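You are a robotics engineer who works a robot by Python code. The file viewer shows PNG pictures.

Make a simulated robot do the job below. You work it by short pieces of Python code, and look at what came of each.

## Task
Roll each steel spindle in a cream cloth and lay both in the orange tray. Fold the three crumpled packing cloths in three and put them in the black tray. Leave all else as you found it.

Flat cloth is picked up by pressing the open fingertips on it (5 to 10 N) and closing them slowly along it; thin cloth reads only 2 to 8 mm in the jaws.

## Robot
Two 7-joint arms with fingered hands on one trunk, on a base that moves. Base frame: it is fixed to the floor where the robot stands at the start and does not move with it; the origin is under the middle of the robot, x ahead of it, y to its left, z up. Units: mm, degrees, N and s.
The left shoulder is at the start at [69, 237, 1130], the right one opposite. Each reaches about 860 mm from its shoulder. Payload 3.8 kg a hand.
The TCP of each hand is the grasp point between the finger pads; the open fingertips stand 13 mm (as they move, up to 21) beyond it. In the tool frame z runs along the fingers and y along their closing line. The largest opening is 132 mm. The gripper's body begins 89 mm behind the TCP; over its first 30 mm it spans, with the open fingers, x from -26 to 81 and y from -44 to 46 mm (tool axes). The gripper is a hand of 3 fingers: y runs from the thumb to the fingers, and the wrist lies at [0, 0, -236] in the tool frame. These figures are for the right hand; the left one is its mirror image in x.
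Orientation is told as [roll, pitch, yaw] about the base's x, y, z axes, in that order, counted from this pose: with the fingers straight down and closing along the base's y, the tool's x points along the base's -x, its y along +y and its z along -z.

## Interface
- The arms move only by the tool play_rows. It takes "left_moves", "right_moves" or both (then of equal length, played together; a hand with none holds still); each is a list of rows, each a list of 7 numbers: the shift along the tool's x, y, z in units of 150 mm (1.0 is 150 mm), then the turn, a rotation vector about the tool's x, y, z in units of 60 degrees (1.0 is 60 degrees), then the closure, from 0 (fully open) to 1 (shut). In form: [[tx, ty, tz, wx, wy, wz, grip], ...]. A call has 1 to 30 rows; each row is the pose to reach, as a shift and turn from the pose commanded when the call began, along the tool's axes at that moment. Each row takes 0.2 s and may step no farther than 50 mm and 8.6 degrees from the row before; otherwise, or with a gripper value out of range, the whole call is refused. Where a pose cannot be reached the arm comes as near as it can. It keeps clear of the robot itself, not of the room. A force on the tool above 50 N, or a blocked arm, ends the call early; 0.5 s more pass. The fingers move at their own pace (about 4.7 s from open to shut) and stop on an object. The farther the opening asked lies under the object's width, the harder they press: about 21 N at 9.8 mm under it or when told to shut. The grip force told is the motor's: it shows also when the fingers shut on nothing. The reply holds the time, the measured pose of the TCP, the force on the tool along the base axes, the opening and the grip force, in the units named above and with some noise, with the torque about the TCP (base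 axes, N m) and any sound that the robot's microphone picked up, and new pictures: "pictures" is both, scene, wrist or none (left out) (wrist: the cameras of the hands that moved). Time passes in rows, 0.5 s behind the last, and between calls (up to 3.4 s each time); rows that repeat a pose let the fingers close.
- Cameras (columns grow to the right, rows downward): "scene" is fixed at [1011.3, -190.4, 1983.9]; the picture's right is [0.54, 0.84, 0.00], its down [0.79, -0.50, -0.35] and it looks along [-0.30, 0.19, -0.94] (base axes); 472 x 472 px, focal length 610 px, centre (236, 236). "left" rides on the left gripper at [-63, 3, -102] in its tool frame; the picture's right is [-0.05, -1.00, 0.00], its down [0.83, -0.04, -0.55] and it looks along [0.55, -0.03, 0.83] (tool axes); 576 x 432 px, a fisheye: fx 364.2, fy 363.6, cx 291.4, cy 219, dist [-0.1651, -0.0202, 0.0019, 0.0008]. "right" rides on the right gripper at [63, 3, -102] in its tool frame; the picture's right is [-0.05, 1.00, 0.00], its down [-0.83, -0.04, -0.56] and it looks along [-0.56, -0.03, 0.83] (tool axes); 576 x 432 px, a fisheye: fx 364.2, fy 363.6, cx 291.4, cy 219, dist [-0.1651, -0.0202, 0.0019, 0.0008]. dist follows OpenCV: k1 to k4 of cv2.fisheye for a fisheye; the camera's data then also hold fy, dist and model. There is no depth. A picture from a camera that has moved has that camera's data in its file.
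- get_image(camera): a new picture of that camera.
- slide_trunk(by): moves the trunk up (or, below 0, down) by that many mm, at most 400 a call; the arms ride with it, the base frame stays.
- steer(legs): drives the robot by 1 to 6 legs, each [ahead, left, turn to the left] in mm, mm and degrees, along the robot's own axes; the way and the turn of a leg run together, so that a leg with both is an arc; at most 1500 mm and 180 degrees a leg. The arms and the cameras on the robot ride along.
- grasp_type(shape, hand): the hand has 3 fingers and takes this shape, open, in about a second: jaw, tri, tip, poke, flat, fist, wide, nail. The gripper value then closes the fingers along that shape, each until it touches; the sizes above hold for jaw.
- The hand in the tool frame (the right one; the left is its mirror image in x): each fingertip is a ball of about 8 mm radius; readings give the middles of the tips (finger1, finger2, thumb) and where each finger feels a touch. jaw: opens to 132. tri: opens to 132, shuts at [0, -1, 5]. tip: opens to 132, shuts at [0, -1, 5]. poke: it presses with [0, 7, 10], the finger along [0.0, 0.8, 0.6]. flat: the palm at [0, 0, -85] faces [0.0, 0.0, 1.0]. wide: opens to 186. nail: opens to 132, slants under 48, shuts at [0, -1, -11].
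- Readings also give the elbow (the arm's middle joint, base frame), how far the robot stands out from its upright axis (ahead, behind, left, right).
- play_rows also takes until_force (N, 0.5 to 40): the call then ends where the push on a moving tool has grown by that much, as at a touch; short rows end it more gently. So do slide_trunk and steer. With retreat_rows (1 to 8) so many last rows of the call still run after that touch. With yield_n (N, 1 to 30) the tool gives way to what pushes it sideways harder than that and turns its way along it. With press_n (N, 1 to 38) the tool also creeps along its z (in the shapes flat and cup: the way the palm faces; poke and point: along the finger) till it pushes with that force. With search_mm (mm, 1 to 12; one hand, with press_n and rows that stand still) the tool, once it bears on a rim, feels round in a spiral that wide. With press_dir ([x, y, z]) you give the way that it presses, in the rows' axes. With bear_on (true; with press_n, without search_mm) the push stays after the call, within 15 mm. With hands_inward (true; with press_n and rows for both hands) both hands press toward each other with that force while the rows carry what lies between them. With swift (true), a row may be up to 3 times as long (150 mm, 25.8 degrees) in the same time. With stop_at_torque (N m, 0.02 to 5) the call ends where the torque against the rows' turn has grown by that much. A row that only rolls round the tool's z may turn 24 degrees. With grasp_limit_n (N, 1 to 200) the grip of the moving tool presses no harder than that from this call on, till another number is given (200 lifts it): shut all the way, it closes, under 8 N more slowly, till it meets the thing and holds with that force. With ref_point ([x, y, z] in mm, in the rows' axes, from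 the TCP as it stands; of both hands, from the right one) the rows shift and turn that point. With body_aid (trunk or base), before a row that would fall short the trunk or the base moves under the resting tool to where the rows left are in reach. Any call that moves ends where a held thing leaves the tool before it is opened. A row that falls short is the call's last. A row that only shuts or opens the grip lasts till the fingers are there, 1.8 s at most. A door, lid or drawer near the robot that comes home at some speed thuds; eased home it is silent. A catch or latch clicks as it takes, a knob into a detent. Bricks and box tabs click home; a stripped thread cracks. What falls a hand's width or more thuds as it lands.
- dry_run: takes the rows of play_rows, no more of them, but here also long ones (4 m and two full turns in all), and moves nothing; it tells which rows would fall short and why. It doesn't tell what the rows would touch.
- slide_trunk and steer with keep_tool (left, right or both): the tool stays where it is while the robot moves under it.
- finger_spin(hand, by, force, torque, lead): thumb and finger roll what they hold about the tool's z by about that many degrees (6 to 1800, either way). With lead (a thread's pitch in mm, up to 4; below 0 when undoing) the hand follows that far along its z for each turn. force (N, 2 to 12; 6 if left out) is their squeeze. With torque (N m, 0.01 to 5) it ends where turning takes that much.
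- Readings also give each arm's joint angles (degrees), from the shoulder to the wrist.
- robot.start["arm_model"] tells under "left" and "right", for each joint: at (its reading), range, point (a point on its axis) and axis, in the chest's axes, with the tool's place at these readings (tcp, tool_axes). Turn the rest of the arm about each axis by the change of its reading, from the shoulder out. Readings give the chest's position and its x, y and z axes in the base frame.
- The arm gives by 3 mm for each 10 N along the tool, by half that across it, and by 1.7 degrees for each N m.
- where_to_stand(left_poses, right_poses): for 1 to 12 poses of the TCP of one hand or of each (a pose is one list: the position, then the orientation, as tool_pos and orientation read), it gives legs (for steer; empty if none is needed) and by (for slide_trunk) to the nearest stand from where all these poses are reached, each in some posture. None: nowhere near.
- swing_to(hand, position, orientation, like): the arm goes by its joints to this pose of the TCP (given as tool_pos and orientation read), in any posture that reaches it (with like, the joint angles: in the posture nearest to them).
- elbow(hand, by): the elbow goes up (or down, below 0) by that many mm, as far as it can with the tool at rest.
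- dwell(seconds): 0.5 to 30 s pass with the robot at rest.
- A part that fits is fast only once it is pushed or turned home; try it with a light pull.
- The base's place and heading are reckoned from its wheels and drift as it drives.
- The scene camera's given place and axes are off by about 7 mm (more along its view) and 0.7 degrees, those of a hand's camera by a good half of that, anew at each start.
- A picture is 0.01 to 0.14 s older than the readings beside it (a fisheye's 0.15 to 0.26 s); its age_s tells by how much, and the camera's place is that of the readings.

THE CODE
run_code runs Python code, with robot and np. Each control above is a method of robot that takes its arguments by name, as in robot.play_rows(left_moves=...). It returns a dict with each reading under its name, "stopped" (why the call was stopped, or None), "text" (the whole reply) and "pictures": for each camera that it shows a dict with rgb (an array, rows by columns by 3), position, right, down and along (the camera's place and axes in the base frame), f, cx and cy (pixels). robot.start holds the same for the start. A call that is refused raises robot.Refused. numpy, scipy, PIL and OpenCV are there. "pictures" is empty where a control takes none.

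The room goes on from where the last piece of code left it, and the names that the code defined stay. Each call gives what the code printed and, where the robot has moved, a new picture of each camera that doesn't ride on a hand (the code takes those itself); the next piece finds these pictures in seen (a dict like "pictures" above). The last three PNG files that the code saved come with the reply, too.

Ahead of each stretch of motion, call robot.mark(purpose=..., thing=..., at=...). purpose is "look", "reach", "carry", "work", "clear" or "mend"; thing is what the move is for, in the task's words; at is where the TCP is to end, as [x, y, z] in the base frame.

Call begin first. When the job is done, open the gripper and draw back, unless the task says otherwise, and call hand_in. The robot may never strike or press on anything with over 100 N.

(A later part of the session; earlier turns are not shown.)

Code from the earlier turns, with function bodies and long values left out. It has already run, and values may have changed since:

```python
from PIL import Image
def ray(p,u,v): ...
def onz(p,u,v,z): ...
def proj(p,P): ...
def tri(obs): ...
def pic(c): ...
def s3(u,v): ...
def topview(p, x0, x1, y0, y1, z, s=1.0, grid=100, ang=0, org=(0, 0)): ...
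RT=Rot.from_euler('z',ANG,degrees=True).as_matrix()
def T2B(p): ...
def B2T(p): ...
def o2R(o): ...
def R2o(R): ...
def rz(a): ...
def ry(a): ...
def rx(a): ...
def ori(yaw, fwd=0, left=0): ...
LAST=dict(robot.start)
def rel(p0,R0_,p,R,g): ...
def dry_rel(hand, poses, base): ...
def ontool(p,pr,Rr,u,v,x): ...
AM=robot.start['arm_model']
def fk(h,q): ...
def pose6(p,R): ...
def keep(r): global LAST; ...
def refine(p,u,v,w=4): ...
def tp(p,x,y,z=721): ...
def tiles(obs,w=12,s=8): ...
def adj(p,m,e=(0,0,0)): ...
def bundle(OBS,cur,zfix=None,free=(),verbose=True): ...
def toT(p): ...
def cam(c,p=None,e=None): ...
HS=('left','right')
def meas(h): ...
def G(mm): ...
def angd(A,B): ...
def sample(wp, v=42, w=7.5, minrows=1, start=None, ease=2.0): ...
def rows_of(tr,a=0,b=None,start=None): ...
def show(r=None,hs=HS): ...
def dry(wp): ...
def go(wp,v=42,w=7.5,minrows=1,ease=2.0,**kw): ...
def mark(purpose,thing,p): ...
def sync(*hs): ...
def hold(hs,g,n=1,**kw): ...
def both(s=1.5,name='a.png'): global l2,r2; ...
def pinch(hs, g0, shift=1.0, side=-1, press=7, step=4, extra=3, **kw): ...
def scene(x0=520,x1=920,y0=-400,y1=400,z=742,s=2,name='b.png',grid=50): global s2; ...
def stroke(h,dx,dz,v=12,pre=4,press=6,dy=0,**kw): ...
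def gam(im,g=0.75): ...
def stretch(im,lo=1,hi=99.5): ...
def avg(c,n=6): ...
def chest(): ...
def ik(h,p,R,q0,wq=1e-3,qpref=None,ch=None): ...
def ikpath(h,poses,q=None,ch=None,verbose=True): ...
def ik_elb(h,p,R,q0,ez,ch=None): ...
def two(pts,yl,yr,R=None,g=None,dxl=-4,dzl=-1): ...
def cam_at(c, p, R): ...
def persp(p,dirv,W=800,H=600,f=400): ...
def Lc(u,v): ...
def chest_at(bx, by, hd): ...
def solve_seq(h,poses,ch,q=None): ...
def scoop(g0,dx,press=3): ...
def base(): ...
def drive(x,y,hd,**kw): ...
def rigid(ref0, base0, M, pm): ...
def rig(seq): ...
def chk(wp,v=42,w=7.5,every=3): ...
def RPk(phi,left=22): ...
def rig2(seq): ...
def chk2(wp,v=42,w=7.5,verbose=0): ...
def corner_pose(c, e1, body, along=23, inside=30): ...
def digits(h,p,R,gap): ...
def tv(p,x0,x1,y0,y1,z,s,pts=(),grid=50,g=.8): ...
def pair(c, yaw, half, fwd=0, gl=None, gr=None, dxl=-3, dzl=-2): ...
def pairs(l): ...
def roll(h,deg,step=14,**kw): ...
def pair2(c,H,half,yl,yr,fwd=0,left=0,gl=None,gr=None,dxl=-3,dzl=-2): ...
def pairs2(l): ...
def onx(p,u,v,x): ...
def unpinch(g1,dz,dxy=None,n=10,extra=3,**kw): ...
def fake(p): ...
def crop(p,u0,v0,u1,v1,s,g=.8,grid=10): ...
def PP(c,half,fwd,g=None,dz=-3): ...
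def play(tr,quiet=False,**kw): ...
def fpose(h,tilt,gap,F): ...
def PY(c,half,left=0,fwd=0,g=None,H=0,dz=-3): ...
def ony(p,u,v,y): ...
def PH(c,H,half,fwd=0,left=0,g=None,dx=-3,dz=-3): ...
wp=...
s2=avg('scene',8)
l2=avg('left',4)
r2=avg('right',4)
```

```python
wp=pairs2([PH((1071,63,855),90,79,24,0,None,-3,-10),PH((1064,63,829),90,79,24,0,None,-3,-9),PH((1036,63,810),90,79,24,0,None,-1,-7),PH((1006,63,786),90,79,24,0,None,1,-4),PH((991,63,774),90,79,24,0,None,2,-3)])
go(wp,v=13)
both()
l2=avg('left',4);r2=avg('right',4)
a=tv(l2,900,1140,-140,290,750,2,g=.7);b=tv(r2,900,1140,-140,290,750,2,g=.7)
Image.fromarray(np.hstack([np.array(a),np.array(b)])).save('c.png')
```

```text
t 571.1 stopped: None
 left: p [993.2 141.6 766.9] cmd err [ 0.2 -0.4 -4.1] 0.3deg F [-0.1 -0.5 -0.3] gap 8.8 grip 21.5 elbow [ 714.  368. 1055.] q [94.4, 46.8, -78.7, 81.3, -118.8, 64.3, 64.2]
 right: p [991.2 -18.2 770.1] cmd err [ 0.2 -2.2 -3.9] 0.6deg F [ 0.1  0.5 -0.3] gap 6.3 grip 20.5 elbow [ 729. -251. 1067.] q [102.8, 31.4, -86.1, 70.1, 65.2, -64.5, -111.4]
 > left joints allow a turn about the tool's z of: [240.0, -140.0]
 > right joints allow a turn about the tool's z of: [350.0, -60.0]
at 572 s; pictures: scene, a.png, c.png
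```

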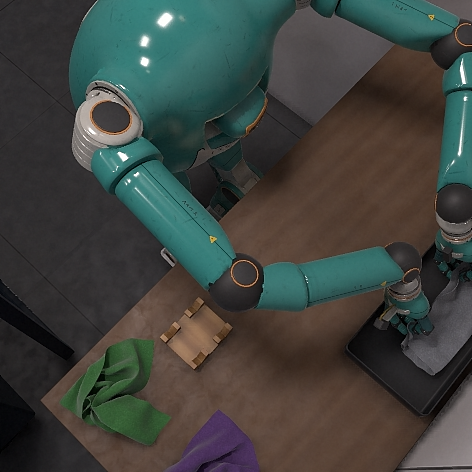

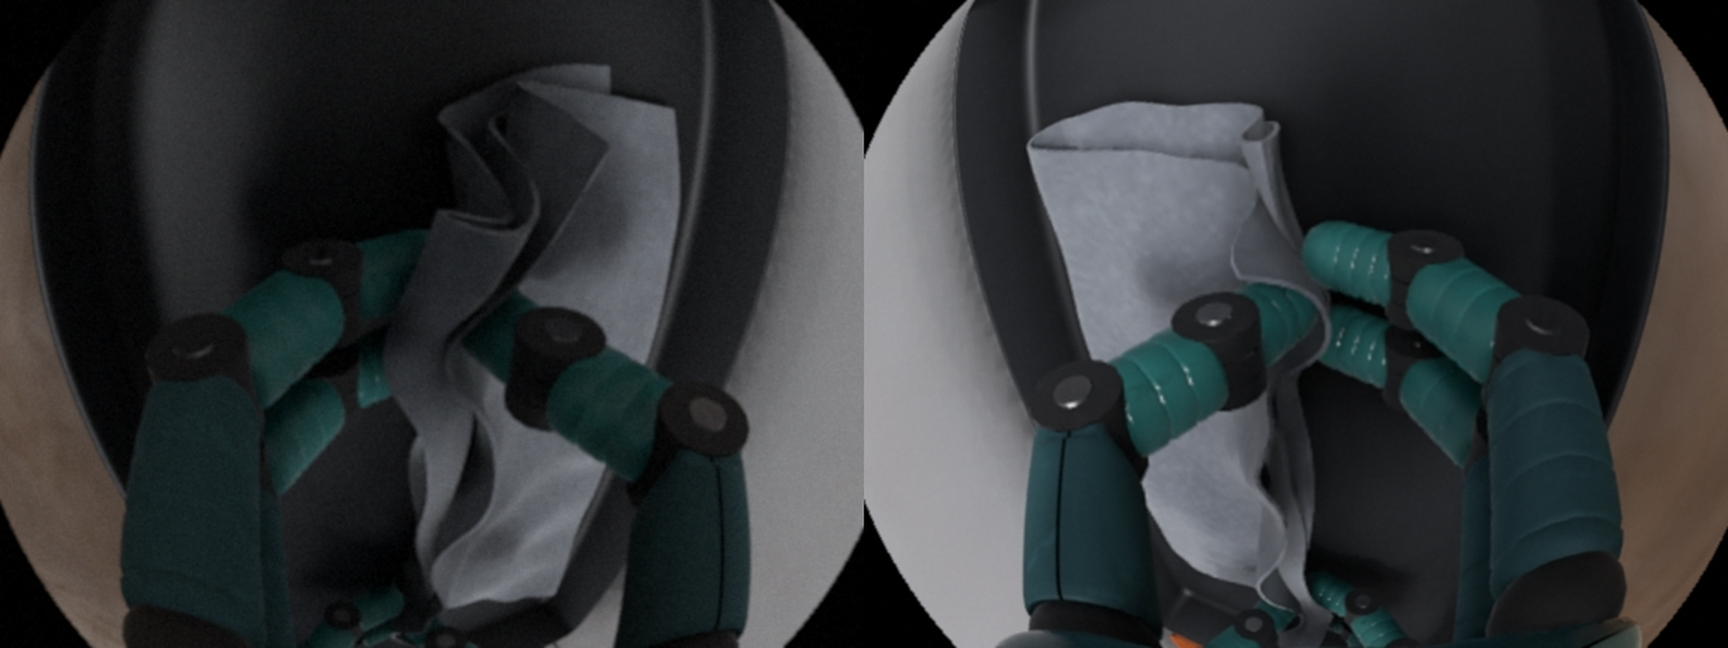

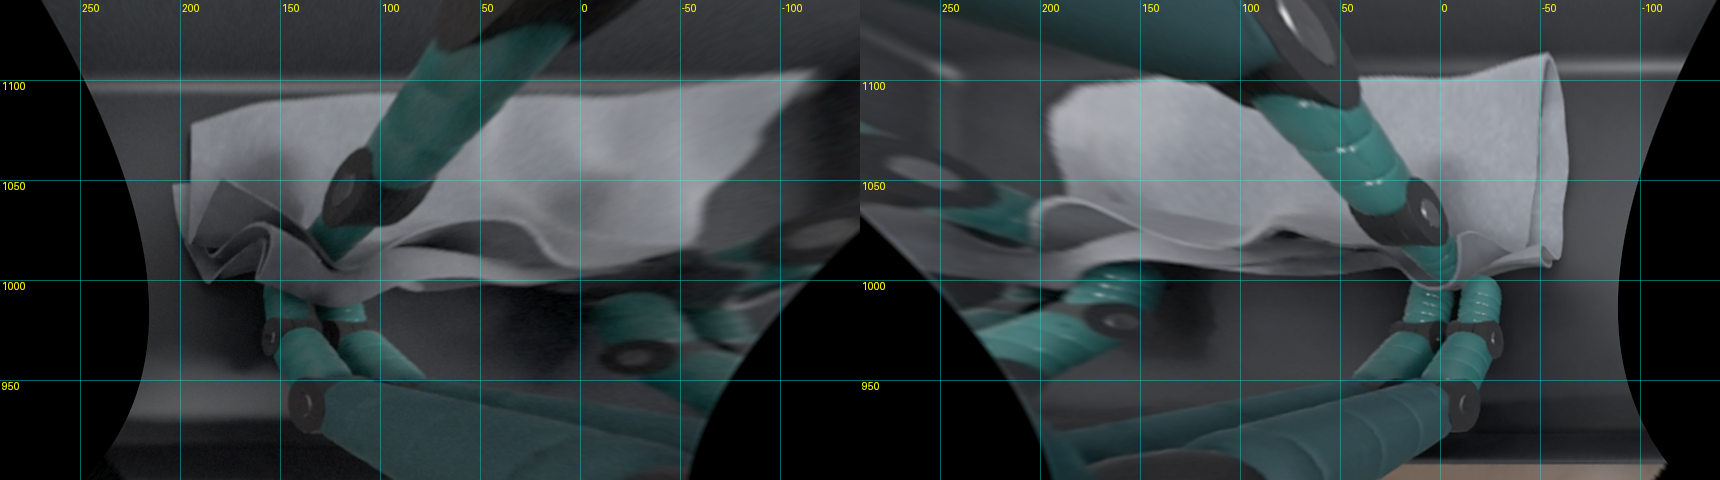

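```python
mark('clear','gray packing cloth',(972,142,857))
g=G(19)
wp1=pairs2([PH((987,63,773),90,79,18,0,g,1,-3)])
wp2=pairs2([PH((977,63,772),90,79,6,0,g,0,-3),PH((963,63,772),90,79,-5,0,g,-2,-3),PH((961,63,800),90,79,-3,0,g),PH((975,63,862),90,79,6,0,G(40))])
tr=sample(wp1,v=10,minrows=4);st={h:list(tr[h][-1]) for h in HS}
tr2=sample(wp2,v=[6,6,15,30],w=5,start=st)
play({h:tr[h]+tr2[h] for h in HS})
both()
l2=avg('left',4);r2=avg('right',4)
a=tv(l2,900,1140,-140,290,750,2,g=.7);b=tv(r2,900,1140,-140,290,750,2,g=.7)
Image.fromarray(np.hstack([np.array(a),np.array(b)])).save('b.png')
```

```text
t 575.5 stopped: None
 left: p [972.7 141.4 855. ] cmd err [ 0.7 -0.6 -4. ] 0.2deg F [-0.1 -0.5 -0.6] gap 38.8 grip 0.0 elbow [ 727.  344. 1101.] q [103.6, 44.9, -72.6, 69.6, -95.4, 84.0, 48.3]
 right: p [975.5 -17.1 858.5] cmd err [ 0.5 -1.1 -3.5] 0.3deg F [0.3 0.6 0.2] gap 40.6 grip 0.2 elbow [ 734. -222. 1111.] q [110.7, 28.6, -78.1, 55.1, 87.4, -82.7, -130.3]
 > left joints allow a turn about the tool's z of: [220.0, -120.0]
 > right joints allow a turn about the tool's z of: [300.0, -40.0]
at 575 s; pictures: scene, a.png, b.png
```

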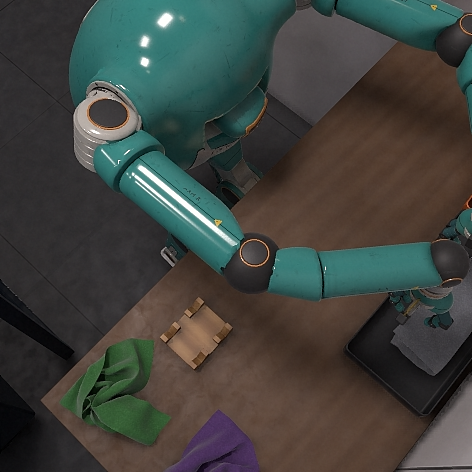

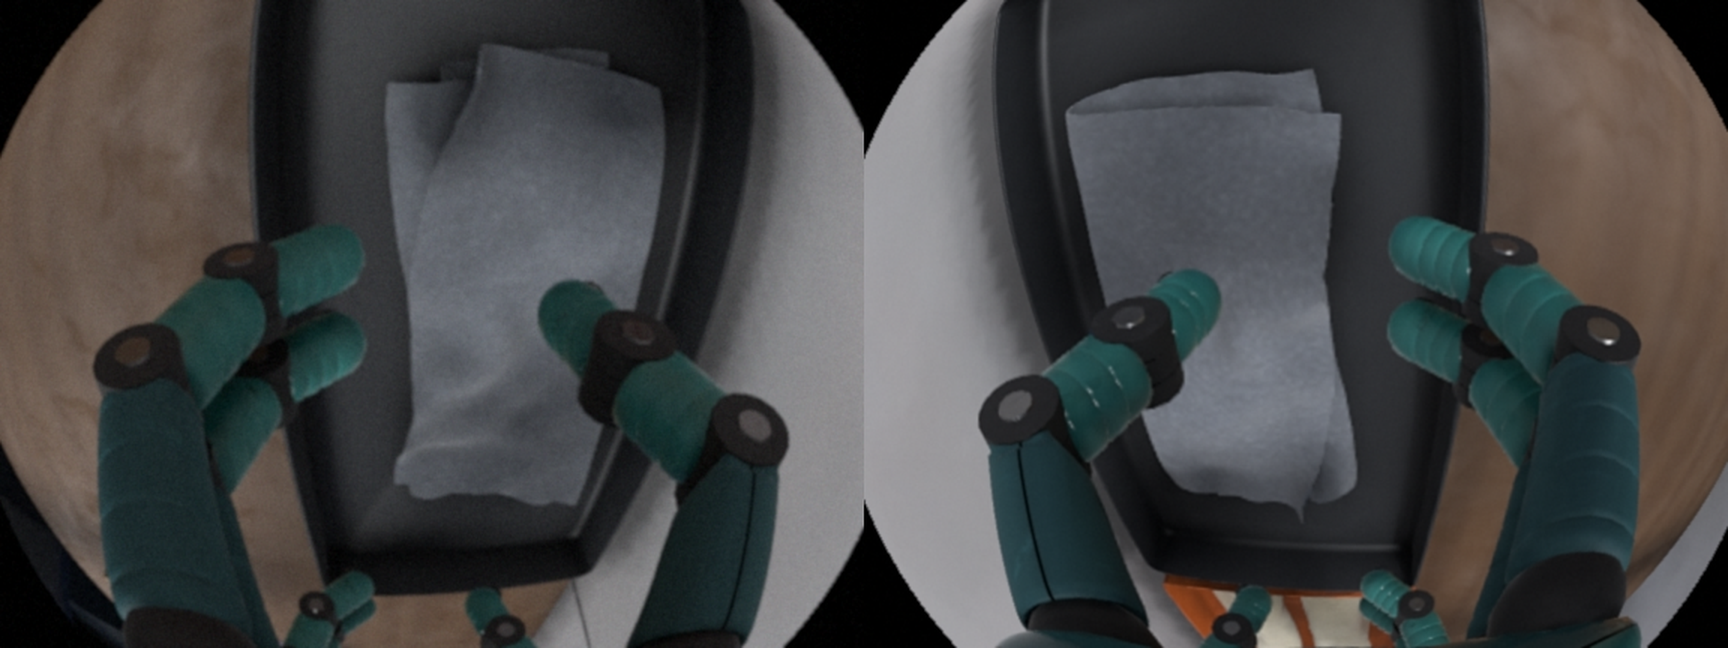

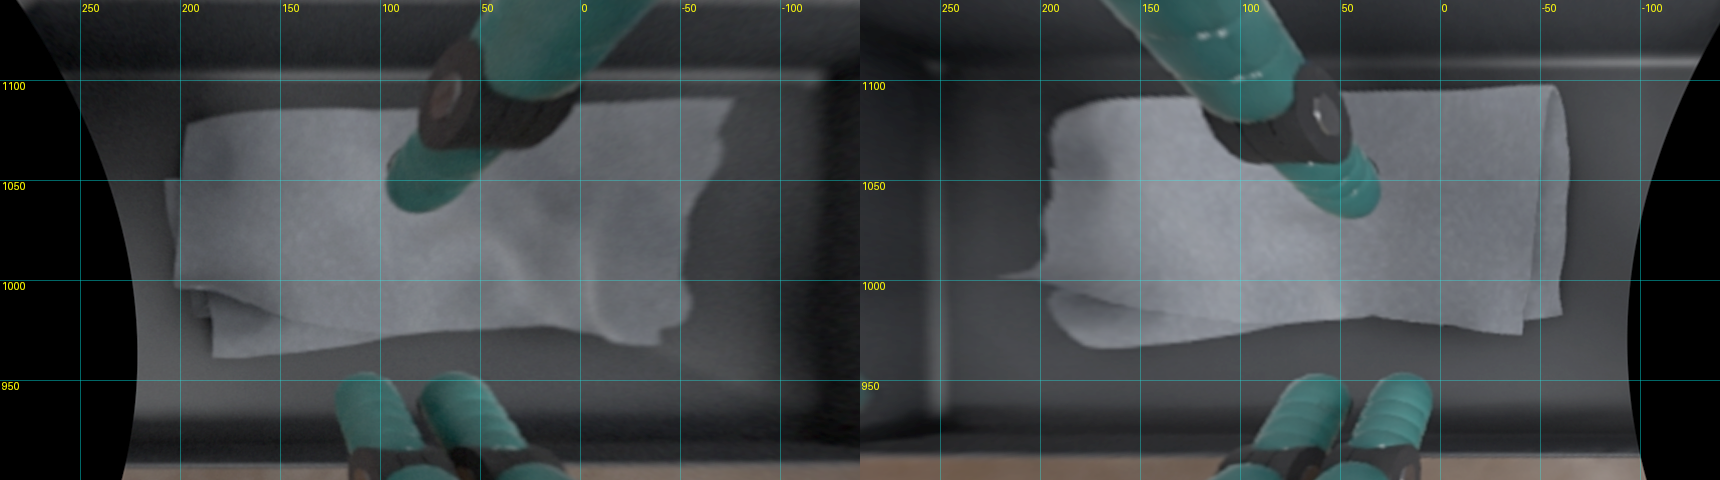

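```python
wp={'left':[((930,120,900),ori(85,5),G(40)),((850,20,930),ori(60,5),G(40)),((780,-60,940),ori(40,5),G(40))],
    'right':[((940,-90,905),ori(80,5),G(90)),((860,-290,945),ori(45,5),G(90)),((790,-470,950),ori(5,0),G(90))]}
o=chk2(wp,v=42)
print(o['right'][1].round(0)[::3])
```

```text
left 14 rows; maxerr 0.0 at 1 margins [ 53.  52.  75.  50.  69.  21. 120.] elbow min [ 724.  237. 1109.] max [ 740.  355. 1150.] q end [117.  29. -70.  94. -89.  94.  41.]
right 14 rows; maxerr 0.0 at 1 margins [59. 44. 70. 42. 60. 27. 46.] elbow min [ 495. -520. 1120.] max [ 733. -244. 1191.] q end [100. 103. -75.  95. 104. -88. -80.]
[[ 733. -244. 1120.]
 [ 700. -358. 1148.]
 [ 630. -450. 1167.]
 [ 557. -499. 1180.]
 [ 502. -519. 1190.]]
at 575 s; pictures: none, as the robot has not moved
```

```python
mark('reach','purple packing cloth',(800,-470,950))
wp={'left':[((930,120,900),ori(85,5),G(40)),((865,50,930),ori(70,5),G(40)),((820,-10,935),ori(55,5),G(40))],
    'right':[((940,-90,905),ori(80,5),G(90)),((865,-290,945),ori(45,5),G(90)),((800,-470,950),ori(5,0),G(90))]}
go(wp,v=45,w=8)
r2=avg('right',6);l2=avg('left',3);s2=avg('scene',6)
Image.fromarray(r2['rgb']).resize((1440,1080),Image.LANCZOS).save('a.png')
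tv(r2,700,1100,-660,-320,748,3,g=.7).save('b.png')
```

```text
t 578.5 stopped: None
 left: p [820.3 -10.  932. ] cmd err [ 0.3  0.  -3. ] 0.2deg F [-0.2 -0.3 -0.4] gap 38.8 grip 0.1 elbow [ 739.  282. 1142.] q [113.4, 36.2, -70.0, 94.1, -90.1, 93.8, 48.4]
 right: p [ 799.6 -471.1  949.7] cmd err [-0.4 -1.1 -0.3] 0.3deg F [0.1 0.1 0.1] gap 87.8 grip 0.0 elbow [ 505. -519. 1188.] q [99.2, 101.0, -74.5, 92.9, 103.8, -88.4, -80.1]
 > left joints allow a turn about the tool's z of: [220.0, -120.0]
 > right joints allow a turn about the tool's z of: [250.0, -90.0]
at 578 s; pictures: scene, a.png, b.png
```

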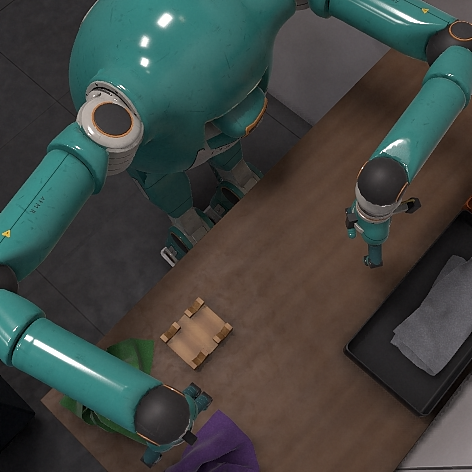

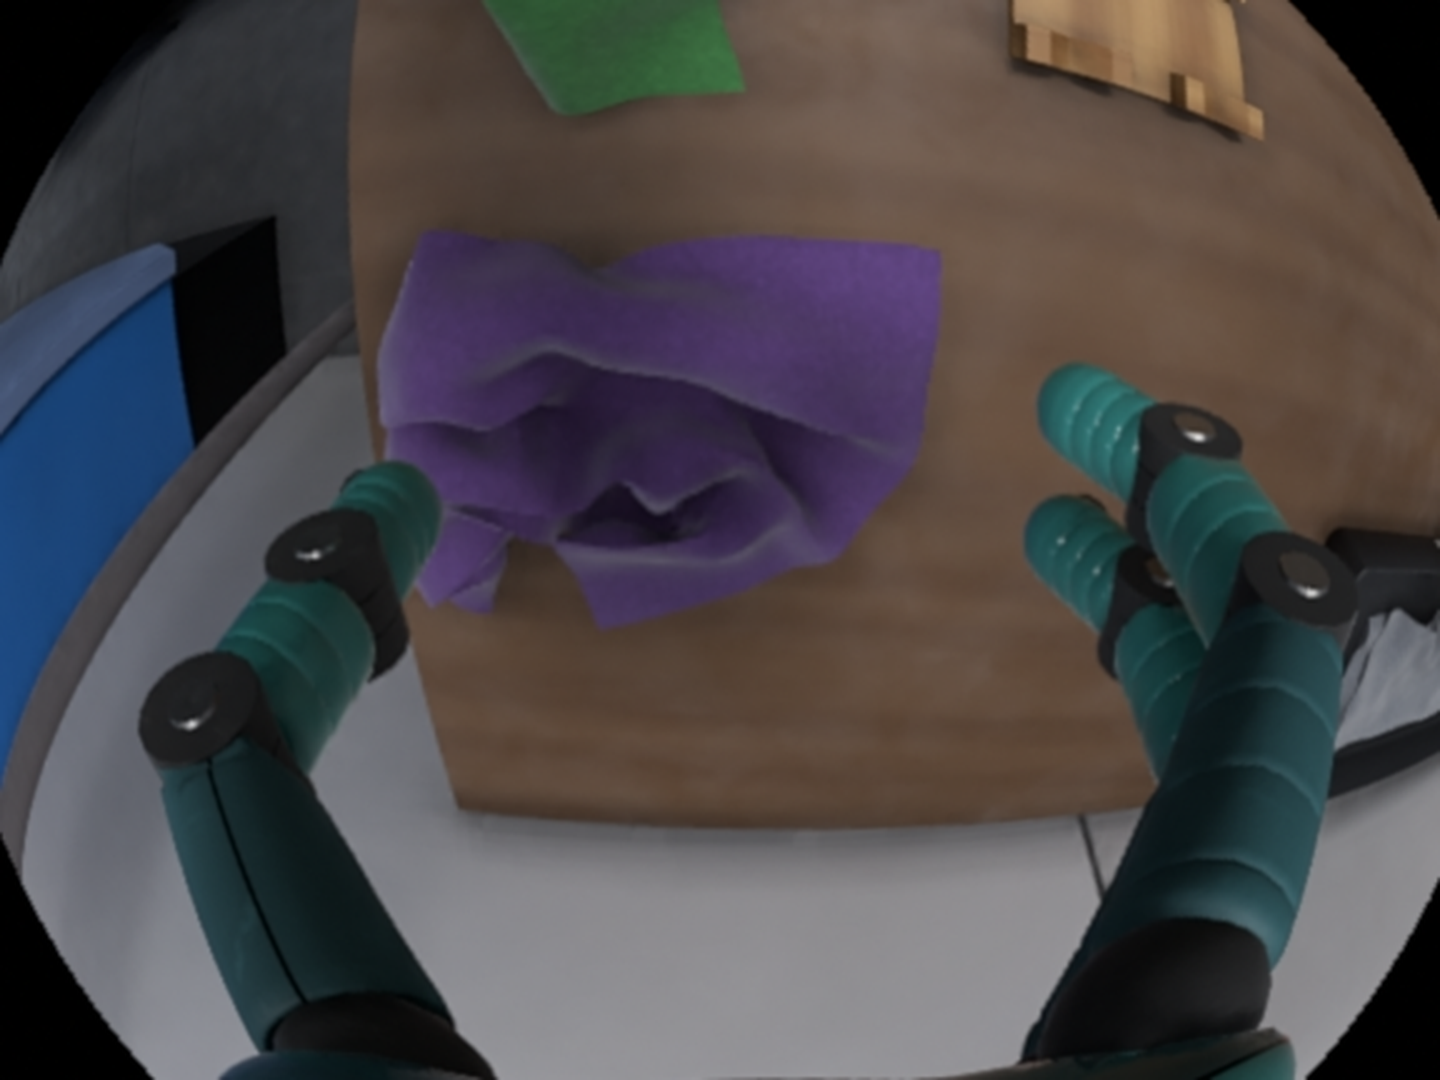

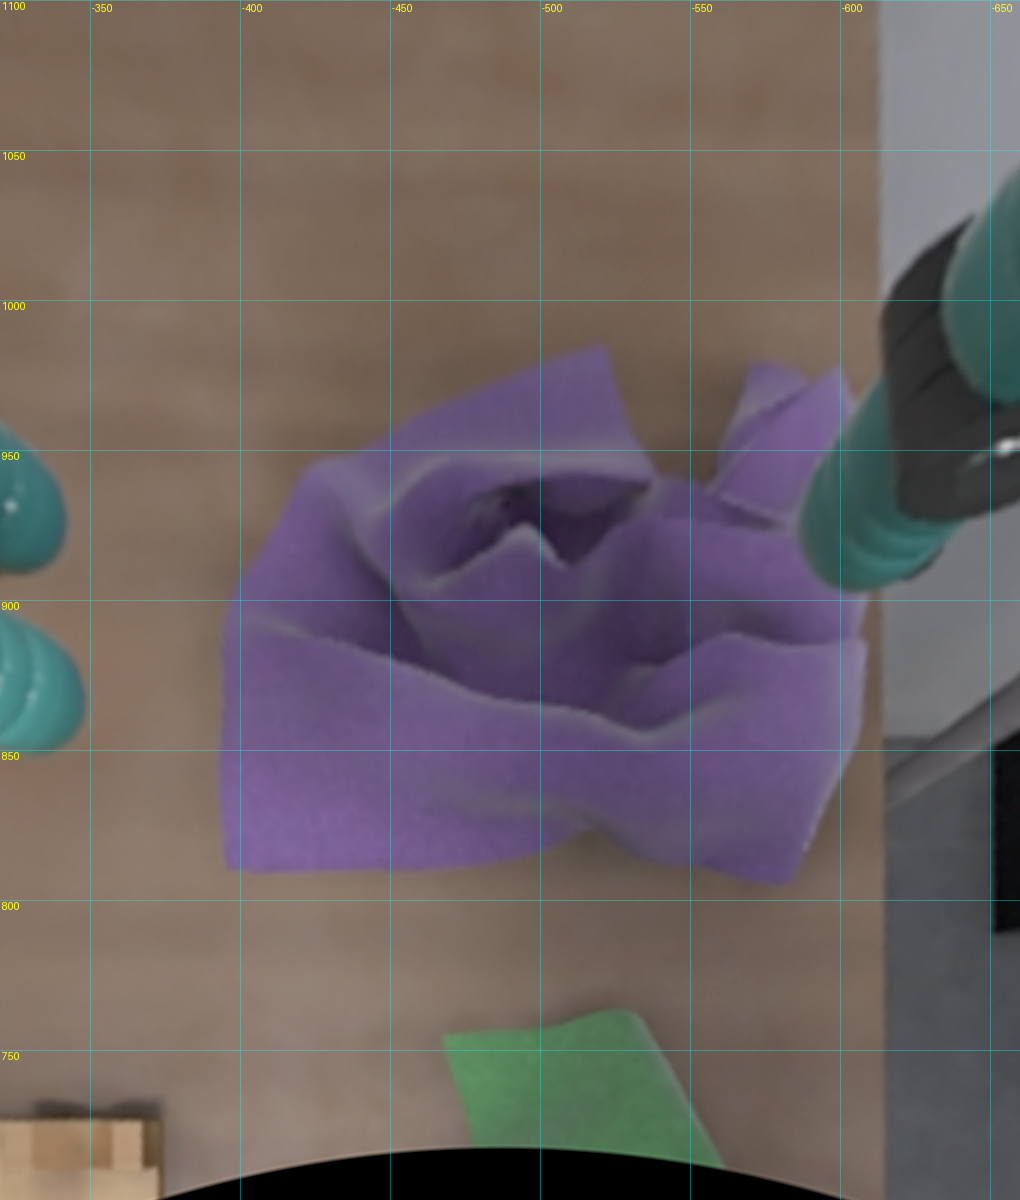

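```python
Image.fromarray(crop(s2,0,60,280,472,3,g=.5,grid=20)).save('a.png')
for uv in [(72,355),(66,360),(35,414),(0,283),(0,303)]: print(uv,[onz(s2,*uv,z).round(0) for z in (0,400,700)])
def pose_base(p,R): return [*map(float,T2B(np.array(p,float))),*map(float,R2o(RT@R))]
print([n for n in ('R2o','o2R','T2B','B2T','RT') if n in globals()])
```

```text
(72, 355) [array([ 283., -558.,   -0.]), array([ 413., -534.,  400.]), array([ 510., -517.,  700.])]
(66, 360) [array([ 280., -582.,    0.]), array([ 411., -553.,  400.]), array([ 509., -532.,  700.])]
(35, 414) [array([ 336., -760.,    0.]), array([ 455., -696.,  400.]), array([ 545., -648.,  700.])]
(0, 283) [array([ -81., -561.,    0.]), array([ 123., -537.,  400.]), array([ 275., -519.,  700.])]
(0, 303) [array([ -26., -606.,    0.]), array([ 166., -573.,  400.]), array([ 311., -548.,  700.])]
['R2o', 'o2R', 'T2B', 'B2T', 'RT']
at 578 s; pictures: a.png
```

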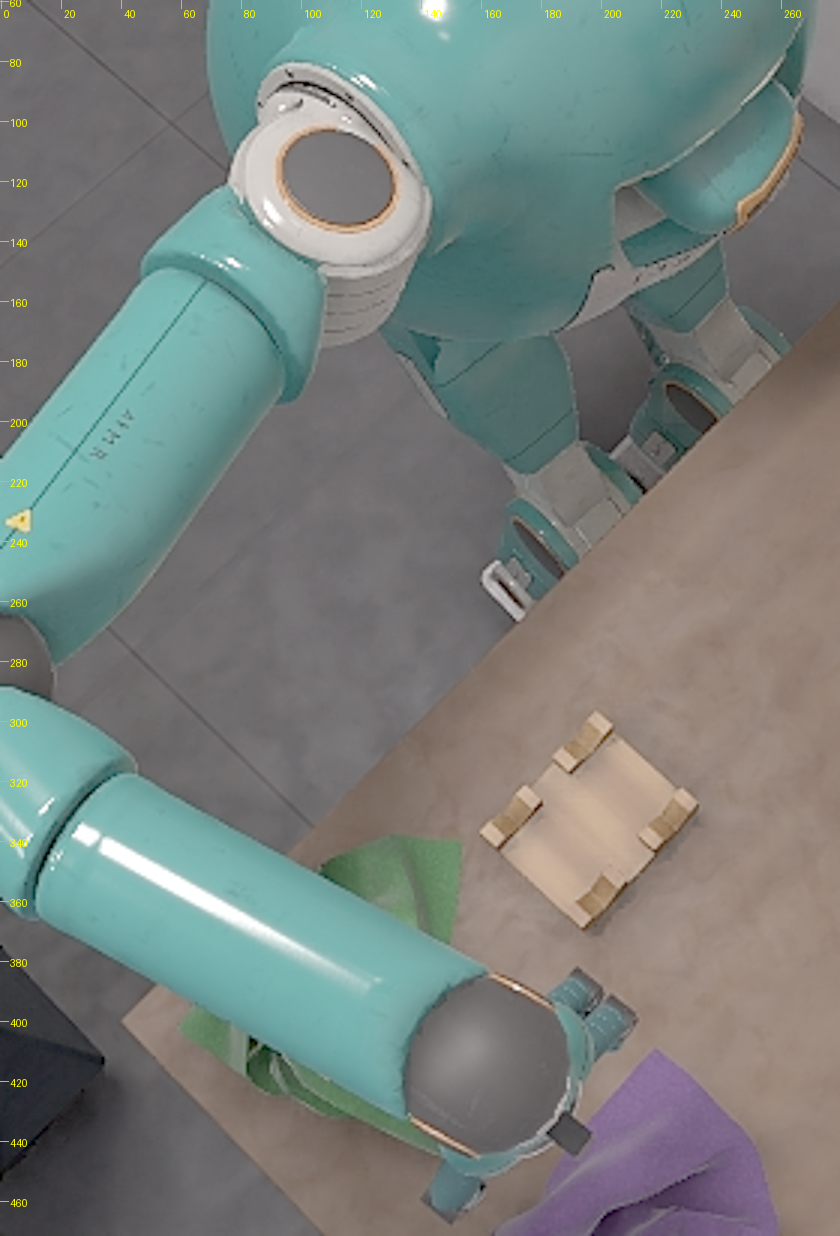

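```python
def chest_at(x,y,hd,dz=0,dx=0):
    C,cp=chest();b=base();Rr=rz(hd-b[2]);return Rr@C,Rr@(cp-[b[0],b[1],0]+[dx,0,dz])+[x,y,0]
def tryik(h,poses,ch,q=None):
    rg=np.array(AM[h]['range']);q=np.array(LAST[h+'_joint angles'] if q is None else q,float)
    for p,R in poses:
        q,e,err=ik(h,p,R,q,.03,ch=ch);print(h,np.round(p),'q',q.round(0),'marg',np.minimum(q-rg[:,0],rg[:,1]-q).round(0),'elbow',e.round(0),'err',round(err,1))
print(base(),np.array(AM['left']['range']).T,np.array(AM['right']['range']).T)
for st in [(336,-185,-3),(336,-185,-6),(350,-185,-4)]:
    ch=chest_at(*st);print(st)
    tryik('left',[((820,-200,930),ori(90)),((830,-330,880),ori(140)),((842,-426,800),ori(180)),((842,-426,752),ori(180)),((830,-400,1000),ori(150,8)),((800,-250,1095),ori(100,12))],ch)
    tryik('right',[((850,-500,930),ori(45)),((930,-500,850),ori(90)),((962,-505,756),ori(114)),((1000,-488,756),ori(114)),((960,-500,1000),ori(130,8)),((830,-440,1095),ori(100,12))],ch)
```

```text
[336.06267418  18.94515832  -0.85      ] [[ -66.  -23. -147.    2. -164. -115. -172.]
 [ 170.  147.  147.  144.  164.  115.  172.]] [[ -66.  -23. -147.    2. -164. -115. -172.]
 [ 170.  147.  147.  144.  164.  115.  172.]]
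(336, -185, -3)
left [ 820 -200  930] q [112.  41. -70.  94. -86.  95.  81.] marg [58. 64. 77. 50. 78. 20. 91.] elbow [ 746.   88. 1140.] err 0.0
left [ 830 -330  880] q [114.  16. -74.  67. -90.  90. 128.] marg [56. 39. 73. 65. 74. 25. 44.] elbow [ 737.  -46. 1115.] err 0.0
left [ 842 -426  800] q [116. -17. -77.  11. -90.  81. 144.] marg [54.  6. 70.  9. 74. 34. 28.] elbow [ 640. -196. 1075.] err 5.8
left [ 842 -426  752] q [111. -18. -81.  11. -90.  76. 144.] marg [59.  5. 66.  9. 74. 39. 28.] elbow [ 636. -193. 1049.] err 10.5
left [ 830 -400 1000] q [132.   6. -74.  49. -86.  94. 134.] marg [38. 29. 73. 47. 78. 21. 38.] elbow [ 694. -122. 1194.] err 0.0
left [ 800 -250 1095] q [131.  35. -64.  89. -82. 104.  97.] marg [39. 58. 83. 55. 82. 11. 75.] elbow [ 726.   35. 1241.] err 0.0
right [ 850 -500  930] q [105.  77. -74.  96.  99. -90. -94.] marg [65. 70. 73. 48. 65. 25. 78.] elbow [ 605. -671. 1164.] err 0.0
right [ 930 -500  850] q [ 101.   62.  -77.   73.   94.  -84. -150.] marg [69. 85. 70. 71. 70. 31. 22.] elbow [ 658. -621. 1117.] err 0.0
right [ 962 -505  756] q [  97.   55.  -84.   64.   90.  -71. -172.] marg [73. 78. 63. 62. 74. 44.  0.] elbow [ 675. -595. 1079.] err 18.1
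right [1000 -488  756] q [  99.   48.  -86.   55.   90.  -69. -172.] marg [71. 71. 61. 53. 74. 46.  0.] elbow [ 692. -562. 1076.] err 28.8
right [ 960 -500 1000] q [ 116.   69.  -78.   84.   90.  -86. -172.] marg [54. 78. 69. 60. 74. 29.  0.] elbow [ 638. -631. 1193.] err 40.9
right [ 830 -440 1095] q [ 127.   78.  -73.  103.  105.  -97. -138.] marg [43. 69. 74. 41. 59. 18. 34.] elbow [ 591. -655. 1241.] err 0.0
(336, -185, -6)
left [ 820 -200  930] q [111.  45. -69.  97. -85.  94.  83.] marg [59. 68. 78. 47. 79. 21. 89.] elbow [ 757.   91. 1141.] err 0.0
left [ 830 -330  880] q [113.  21. -74.  71. -90.  90. 130.] marg [57. 44. 73. 69. 74. 25. 42.] elbow [ 752.  -41. 1115.] err 0.0
left [ 842 -426  800] q [114. -10. -76.  20. -92.  83. 150.] marg [56. 13. 71. 18. 72. 32. 22.] elbow [ 667. -186. 1074.] err 0.2
left [ 842 -426  752] q [110. -15. -79.  11. -92.  78. 145.] marg [60.  8. 68.  9. 72. 37. 27.] elbow [ 646. -200. 1049.] err 3.7
left [ 830 -400 1000] q [129.  10. -71.  55. -88.  96. 138.] marg [41. 33. 76. 53. 76. 19. 34.] elbow [ 713. -117. 1189.] err 0.0
left [ 800 -250 1095] q [128.  38. -61.  92. -82. 107. 100.] marg [42. 61. 86. 52. 82.  8. 72.] elbow [ 741.   33. 1231.] err 0.0
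right [ 850 -500  930] q [107.  72. -74.  93.  99. -90. -96.] marg [63. 75. 73. 51. 65. 25. 76.] elbow [ 602. -667. 1162.] err 0.0
right [ 930 -500  850] q [ 102.   57.  -77.   68.   94.  -84. -152.] marg [68. 80. 70. 66. 70. 31. 20.] elbow [ 654. -613. 1115.] err 0.0
right [ 962 -505  756] q [  99.   50.  -86.   61.   90.  -70. -172.] marg [71. 73. 61. 59. 74. 45.  0.] elbow [ 668. -588. 1079.] err 22.0
right [1000 -488  756] q [ 101.   44.  -88.   53.   90.  -68. -172.] marg [69. 67. 59. 51. 74. 47.  0.] elbow [ 684. -555. 1076.] err 33.4
right [ 960 -500 1000] q [ 118.   64.  -80.   82.   90.  -85. -172.] marg [52. 83. 67. 62. 74. 30.  0.] elbow [ 631. -626. 1196.] err 44.0
right [ 830 -440 1095] q [ 129.   74.  -75.  100.  105.  -96. -139.] marg [41. 73. 72. 44. 59. 19. 33.] elbow [ 584. -651. 1247.] err 0.0
(350, -185, -4)
left [ 820 -200  930] q [112.  42. -70.  98. -85.  94.  85.] marg [58. 65. 77. 46. 79. 21. 87.] elbow [ 763.   92. 1141.] err 0.0
left [ 830 -330  880] q [114.  19. -74.  72. -90.  90. 132.] marg [56. 42. 73. 70. 74. 25. 40.] elbow [ 757.  -40. 1116.] err 0.0
left [ 842 -426  800] q [114. -11. -77.  23. -92.  83. 152.] marg [56. 12. 70. 21. 72. 32. 20.] elbow [ 675. -180. 1074.] err 0.1
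left [ 842 -426  752] q [111. -18. -79.  11. -93.  78. 146.] marg [59.  5. 68.  9. 71. 37. 26.] elbow [ 650. -199. 1049.] err 2.9
left [ 830 -400 1000] q [130.   8. -71.  55. -88.  96. 139.] marg [40. 31. 76. 53. 76. 19. 33.] elbow [ 718. -115. 1189.] err 0.0
left [ 800 -250 1095] q [129.  36. -61.  93. -82. 107. 101.] marg [41. 59. 86. 51. 82.  8. 71.] elbow [ 747.   33. 1231.] err 0.0
right [ 850 -500  930] q [105.  77. -74.  99.  99. -89. -93.] marg [65. 70. 73. 45. 65. 26. 79.] elbow [ 609. -677. 1165.] err 0.0
right [ 930 -500  850] q [ 101.   63.  -77.   76.   94.  -83. -148.] marg [69. 84. 70. 68. 70. 32. 24.] elbow [ 662. -630. 1118.] err 0.0
right [ 962 -505  756] q [  96.   55.  -84.   66.   90.  -71. -172.] marg [74. 78. 63. 64. 74. 44.  0.] elbow [ 681. -602. 1079.] err 14.5
right [1000 -488  756] q [  99.   48.  -86.   57.   90.  -70. -172.] marg [71. 71. 61. 55. 74. 45.  0.] elbow [ 700. -568. 1076.] err 24.8
right [ 960 -500 1000] q [ 115.   69.  -76.   86.   90.  -88. -172.] marg [55. 78. 71. 58. 74. 27.  0.] elbow [ 645. -636. 1190.] err 37.7
right [ 830 -440 1095] q [ 126.   78.  -71.  105.  106.  -98. -136.] marg [44. 69. 76. 39. 58. 17. 36.] elbow [ 598. -660. 1238.] err 0.0
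at 578 s; pictures: none, as the robot has not moved
```

```python
mark('reach','purple packing cloth',(840,-426,758))
go({'right':[((825,-440,860),ori(0),G(32)),((839,-426,800),ori(0),G(32))],'left':[((830,70,925),ori(35,3),G(32)),((840,170,910),ori(10,0),G(32))]},v=36,minrows=10)
r2=avg('right',4)
pts=digits('right',(839,-426,755),ori(0),32)
tv(r2,780,1020,-560,-360,742,4,pts,g=.7).save('b.png')
```

```text
t 580.9 stopped: None
 right: p [ 838.8 -427.6  798.3] cmd err [-0.2 -1.6 -1.7] 0.2deg F [0.3 0.2 0.4] gap 31.8 grip 0.0 elbow [ 567. -501. 1134.] q [88.7, 86.8, -81.4, 89.2, 96.9, -70.0, -68.6]
 left: p [840.5 169.6 906.7] cmd err [ 0.5 -0.4 -3.3] 0.3deg F [-0.2 -0.6 -0.3] gap 30.4 grip 0.0 elbow [ 689.  428. 1129.] q [102.0, 62.0, -67.4, 103.0, -86.5, 92.0, -15.0]
 > left joints allow a turn about the tool's z of: [150.0, -180.0]
 > right joints allow a turn about the tool's z of: [240.0, -100.0]
at 581 s; pictures: scene, b.png
```

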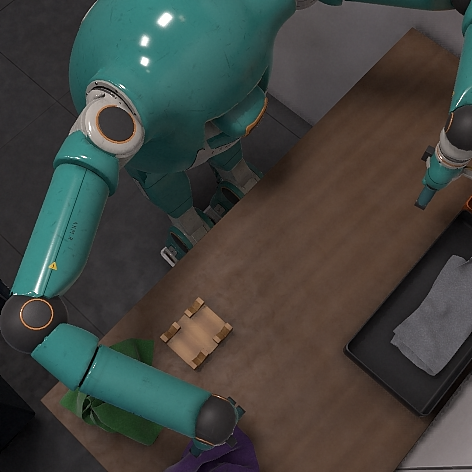

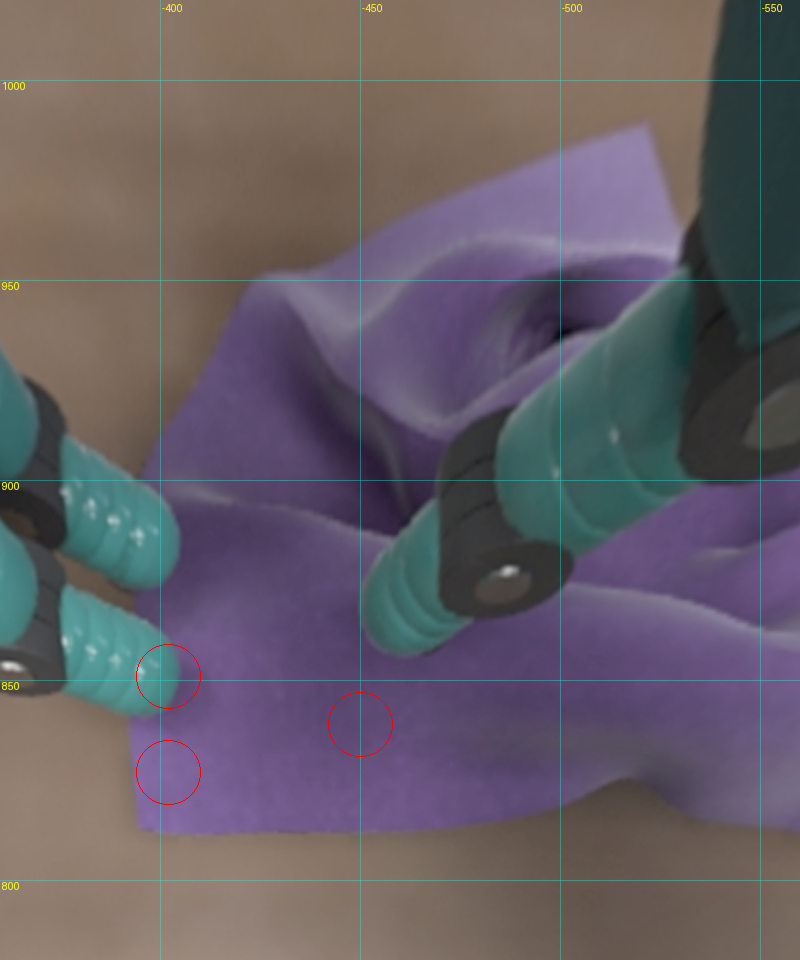

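```python
R=ori(0,0,1)
go({'right':[((840,-422.5,758),R,G(32))]},v=16)
hold('right',G(32),3,press_n=7)
pinch(['right'],32,shift=0.9,side=-1)
r2=avg('right',4);Image.fromarray(r2['rgb']).resize((1152,864),Image.LANCZOS).save('a.png')
```

```text
t 582.1 stopped: None
 right: p [ 839.5 -424.8  756.9] cmd err [-0.5 -2.3 -1.1] 0.5deg F [-0.   0.6  1.4] gap 31.8 grip 0.0 elbow [ 576. -497. 1114.] q [84.6, 83.6, -81.8, 86.5, 95.9, -65.5, -69.2]
 > right joints allow a turn about the tool's z of: [240.0, -100.0]
t 582.8 stopped: None
 right: p [ 839.5 -424.9  756.4] cmd err [-0.5 -2.4 -1.6] 0.5deg F [-1.1  0.7  6.4] gap 32.5 grip 0.0 elbow [ 575. -497. 1113.] q [84.5, 83.5, -81.7, 86.5, 95.8, -65.4, -69.1]
 > right joints allow a turn about the tool's z of: [240.0, -100.0]
t 585.4 stopped: None
 right: p [ 840.5 -436.9  754.3] cmd err [ 1.   2.3 -2.1] 0.2deg F [0.9 2.  6.1] gap 7.3 grip 20.9 elbow [ 573. -499. 1112.] q [83.6, 83.8, -81.3, 84.5, 96.8, -65.0, -71.8]
 > right joints allow a turn about the tool's z of: [240.0, -100.0]
at 585 s; pictures: scene, a.png
```

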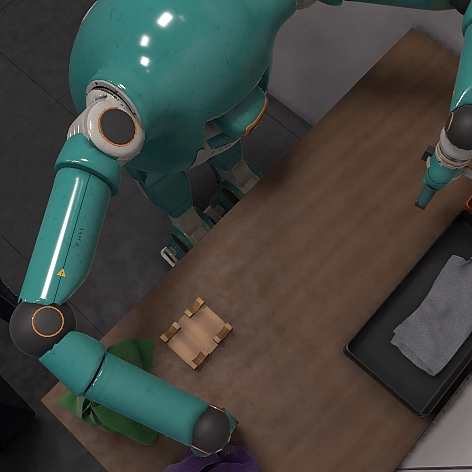

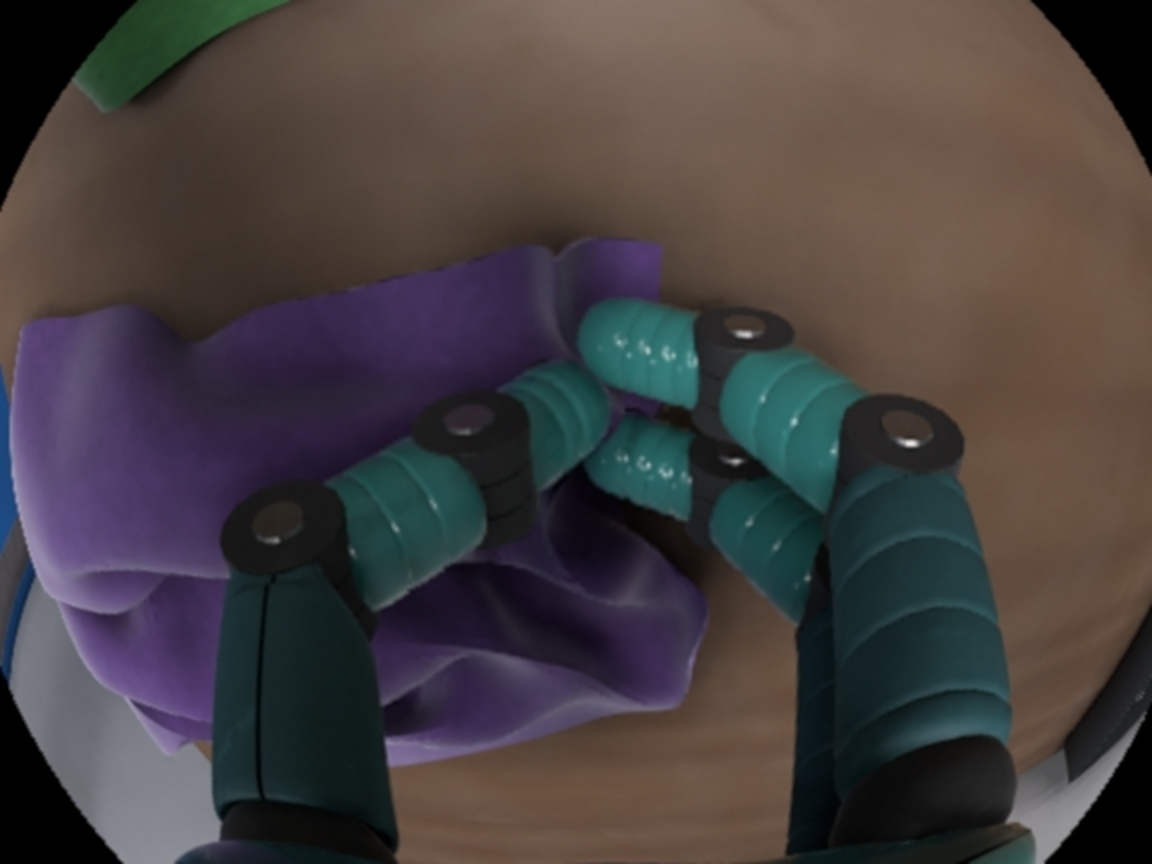

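```python
mark('carry','purple packing cloth',(650,5,770))
wp={'right':[((842,-405,770),ori(-2),1.0),((845,-255,770),ori(-8),1.0),((828,-145,770),ori(-5),1.0),((798,-72,770),ori(3),1.0),((738,-18,770),ori(14),1.0),((650,5,770),ori(24),1.0)]}
chk2(wp)
go(wp,v=27)
r2=avg('right',4);l2=avg('left',4);s2=avg('scene',6)
ims=[np.array(tv(p,560,940,-240,140,745,1.7,g=.7)) for p in (l2,r2,s2)]
Image.fromarray(np.hstack(ims)).save('d.png');both()
```

```text
right 15 rows; maxerr 0.0 at 1 margins [ 70.  59.  60.  20.  68.  34. 105.] elbow min [ 575. -497. 1062.] max [ 723. -280. 1116.] q end [100.  36. -87. 124.  75. -81.  -4.]
t 590.2 stopped: None
 right: p [649.3   3.5 767.9] cmd err [-0.7 -1.5 -2.1] 0.2deg F [-0.1  0.5  0.5] gap 3.8 grip 20.7 elbow [ 723. -281. 1057.] q [99.5, 36.1, -86.4, 123.8, 74.3, -81.2, -4.2]
 > right joints allow a turn about the tool's z of: [190.0, -170.0]
at 590 s; pictures: scene, d.png, a.png
```

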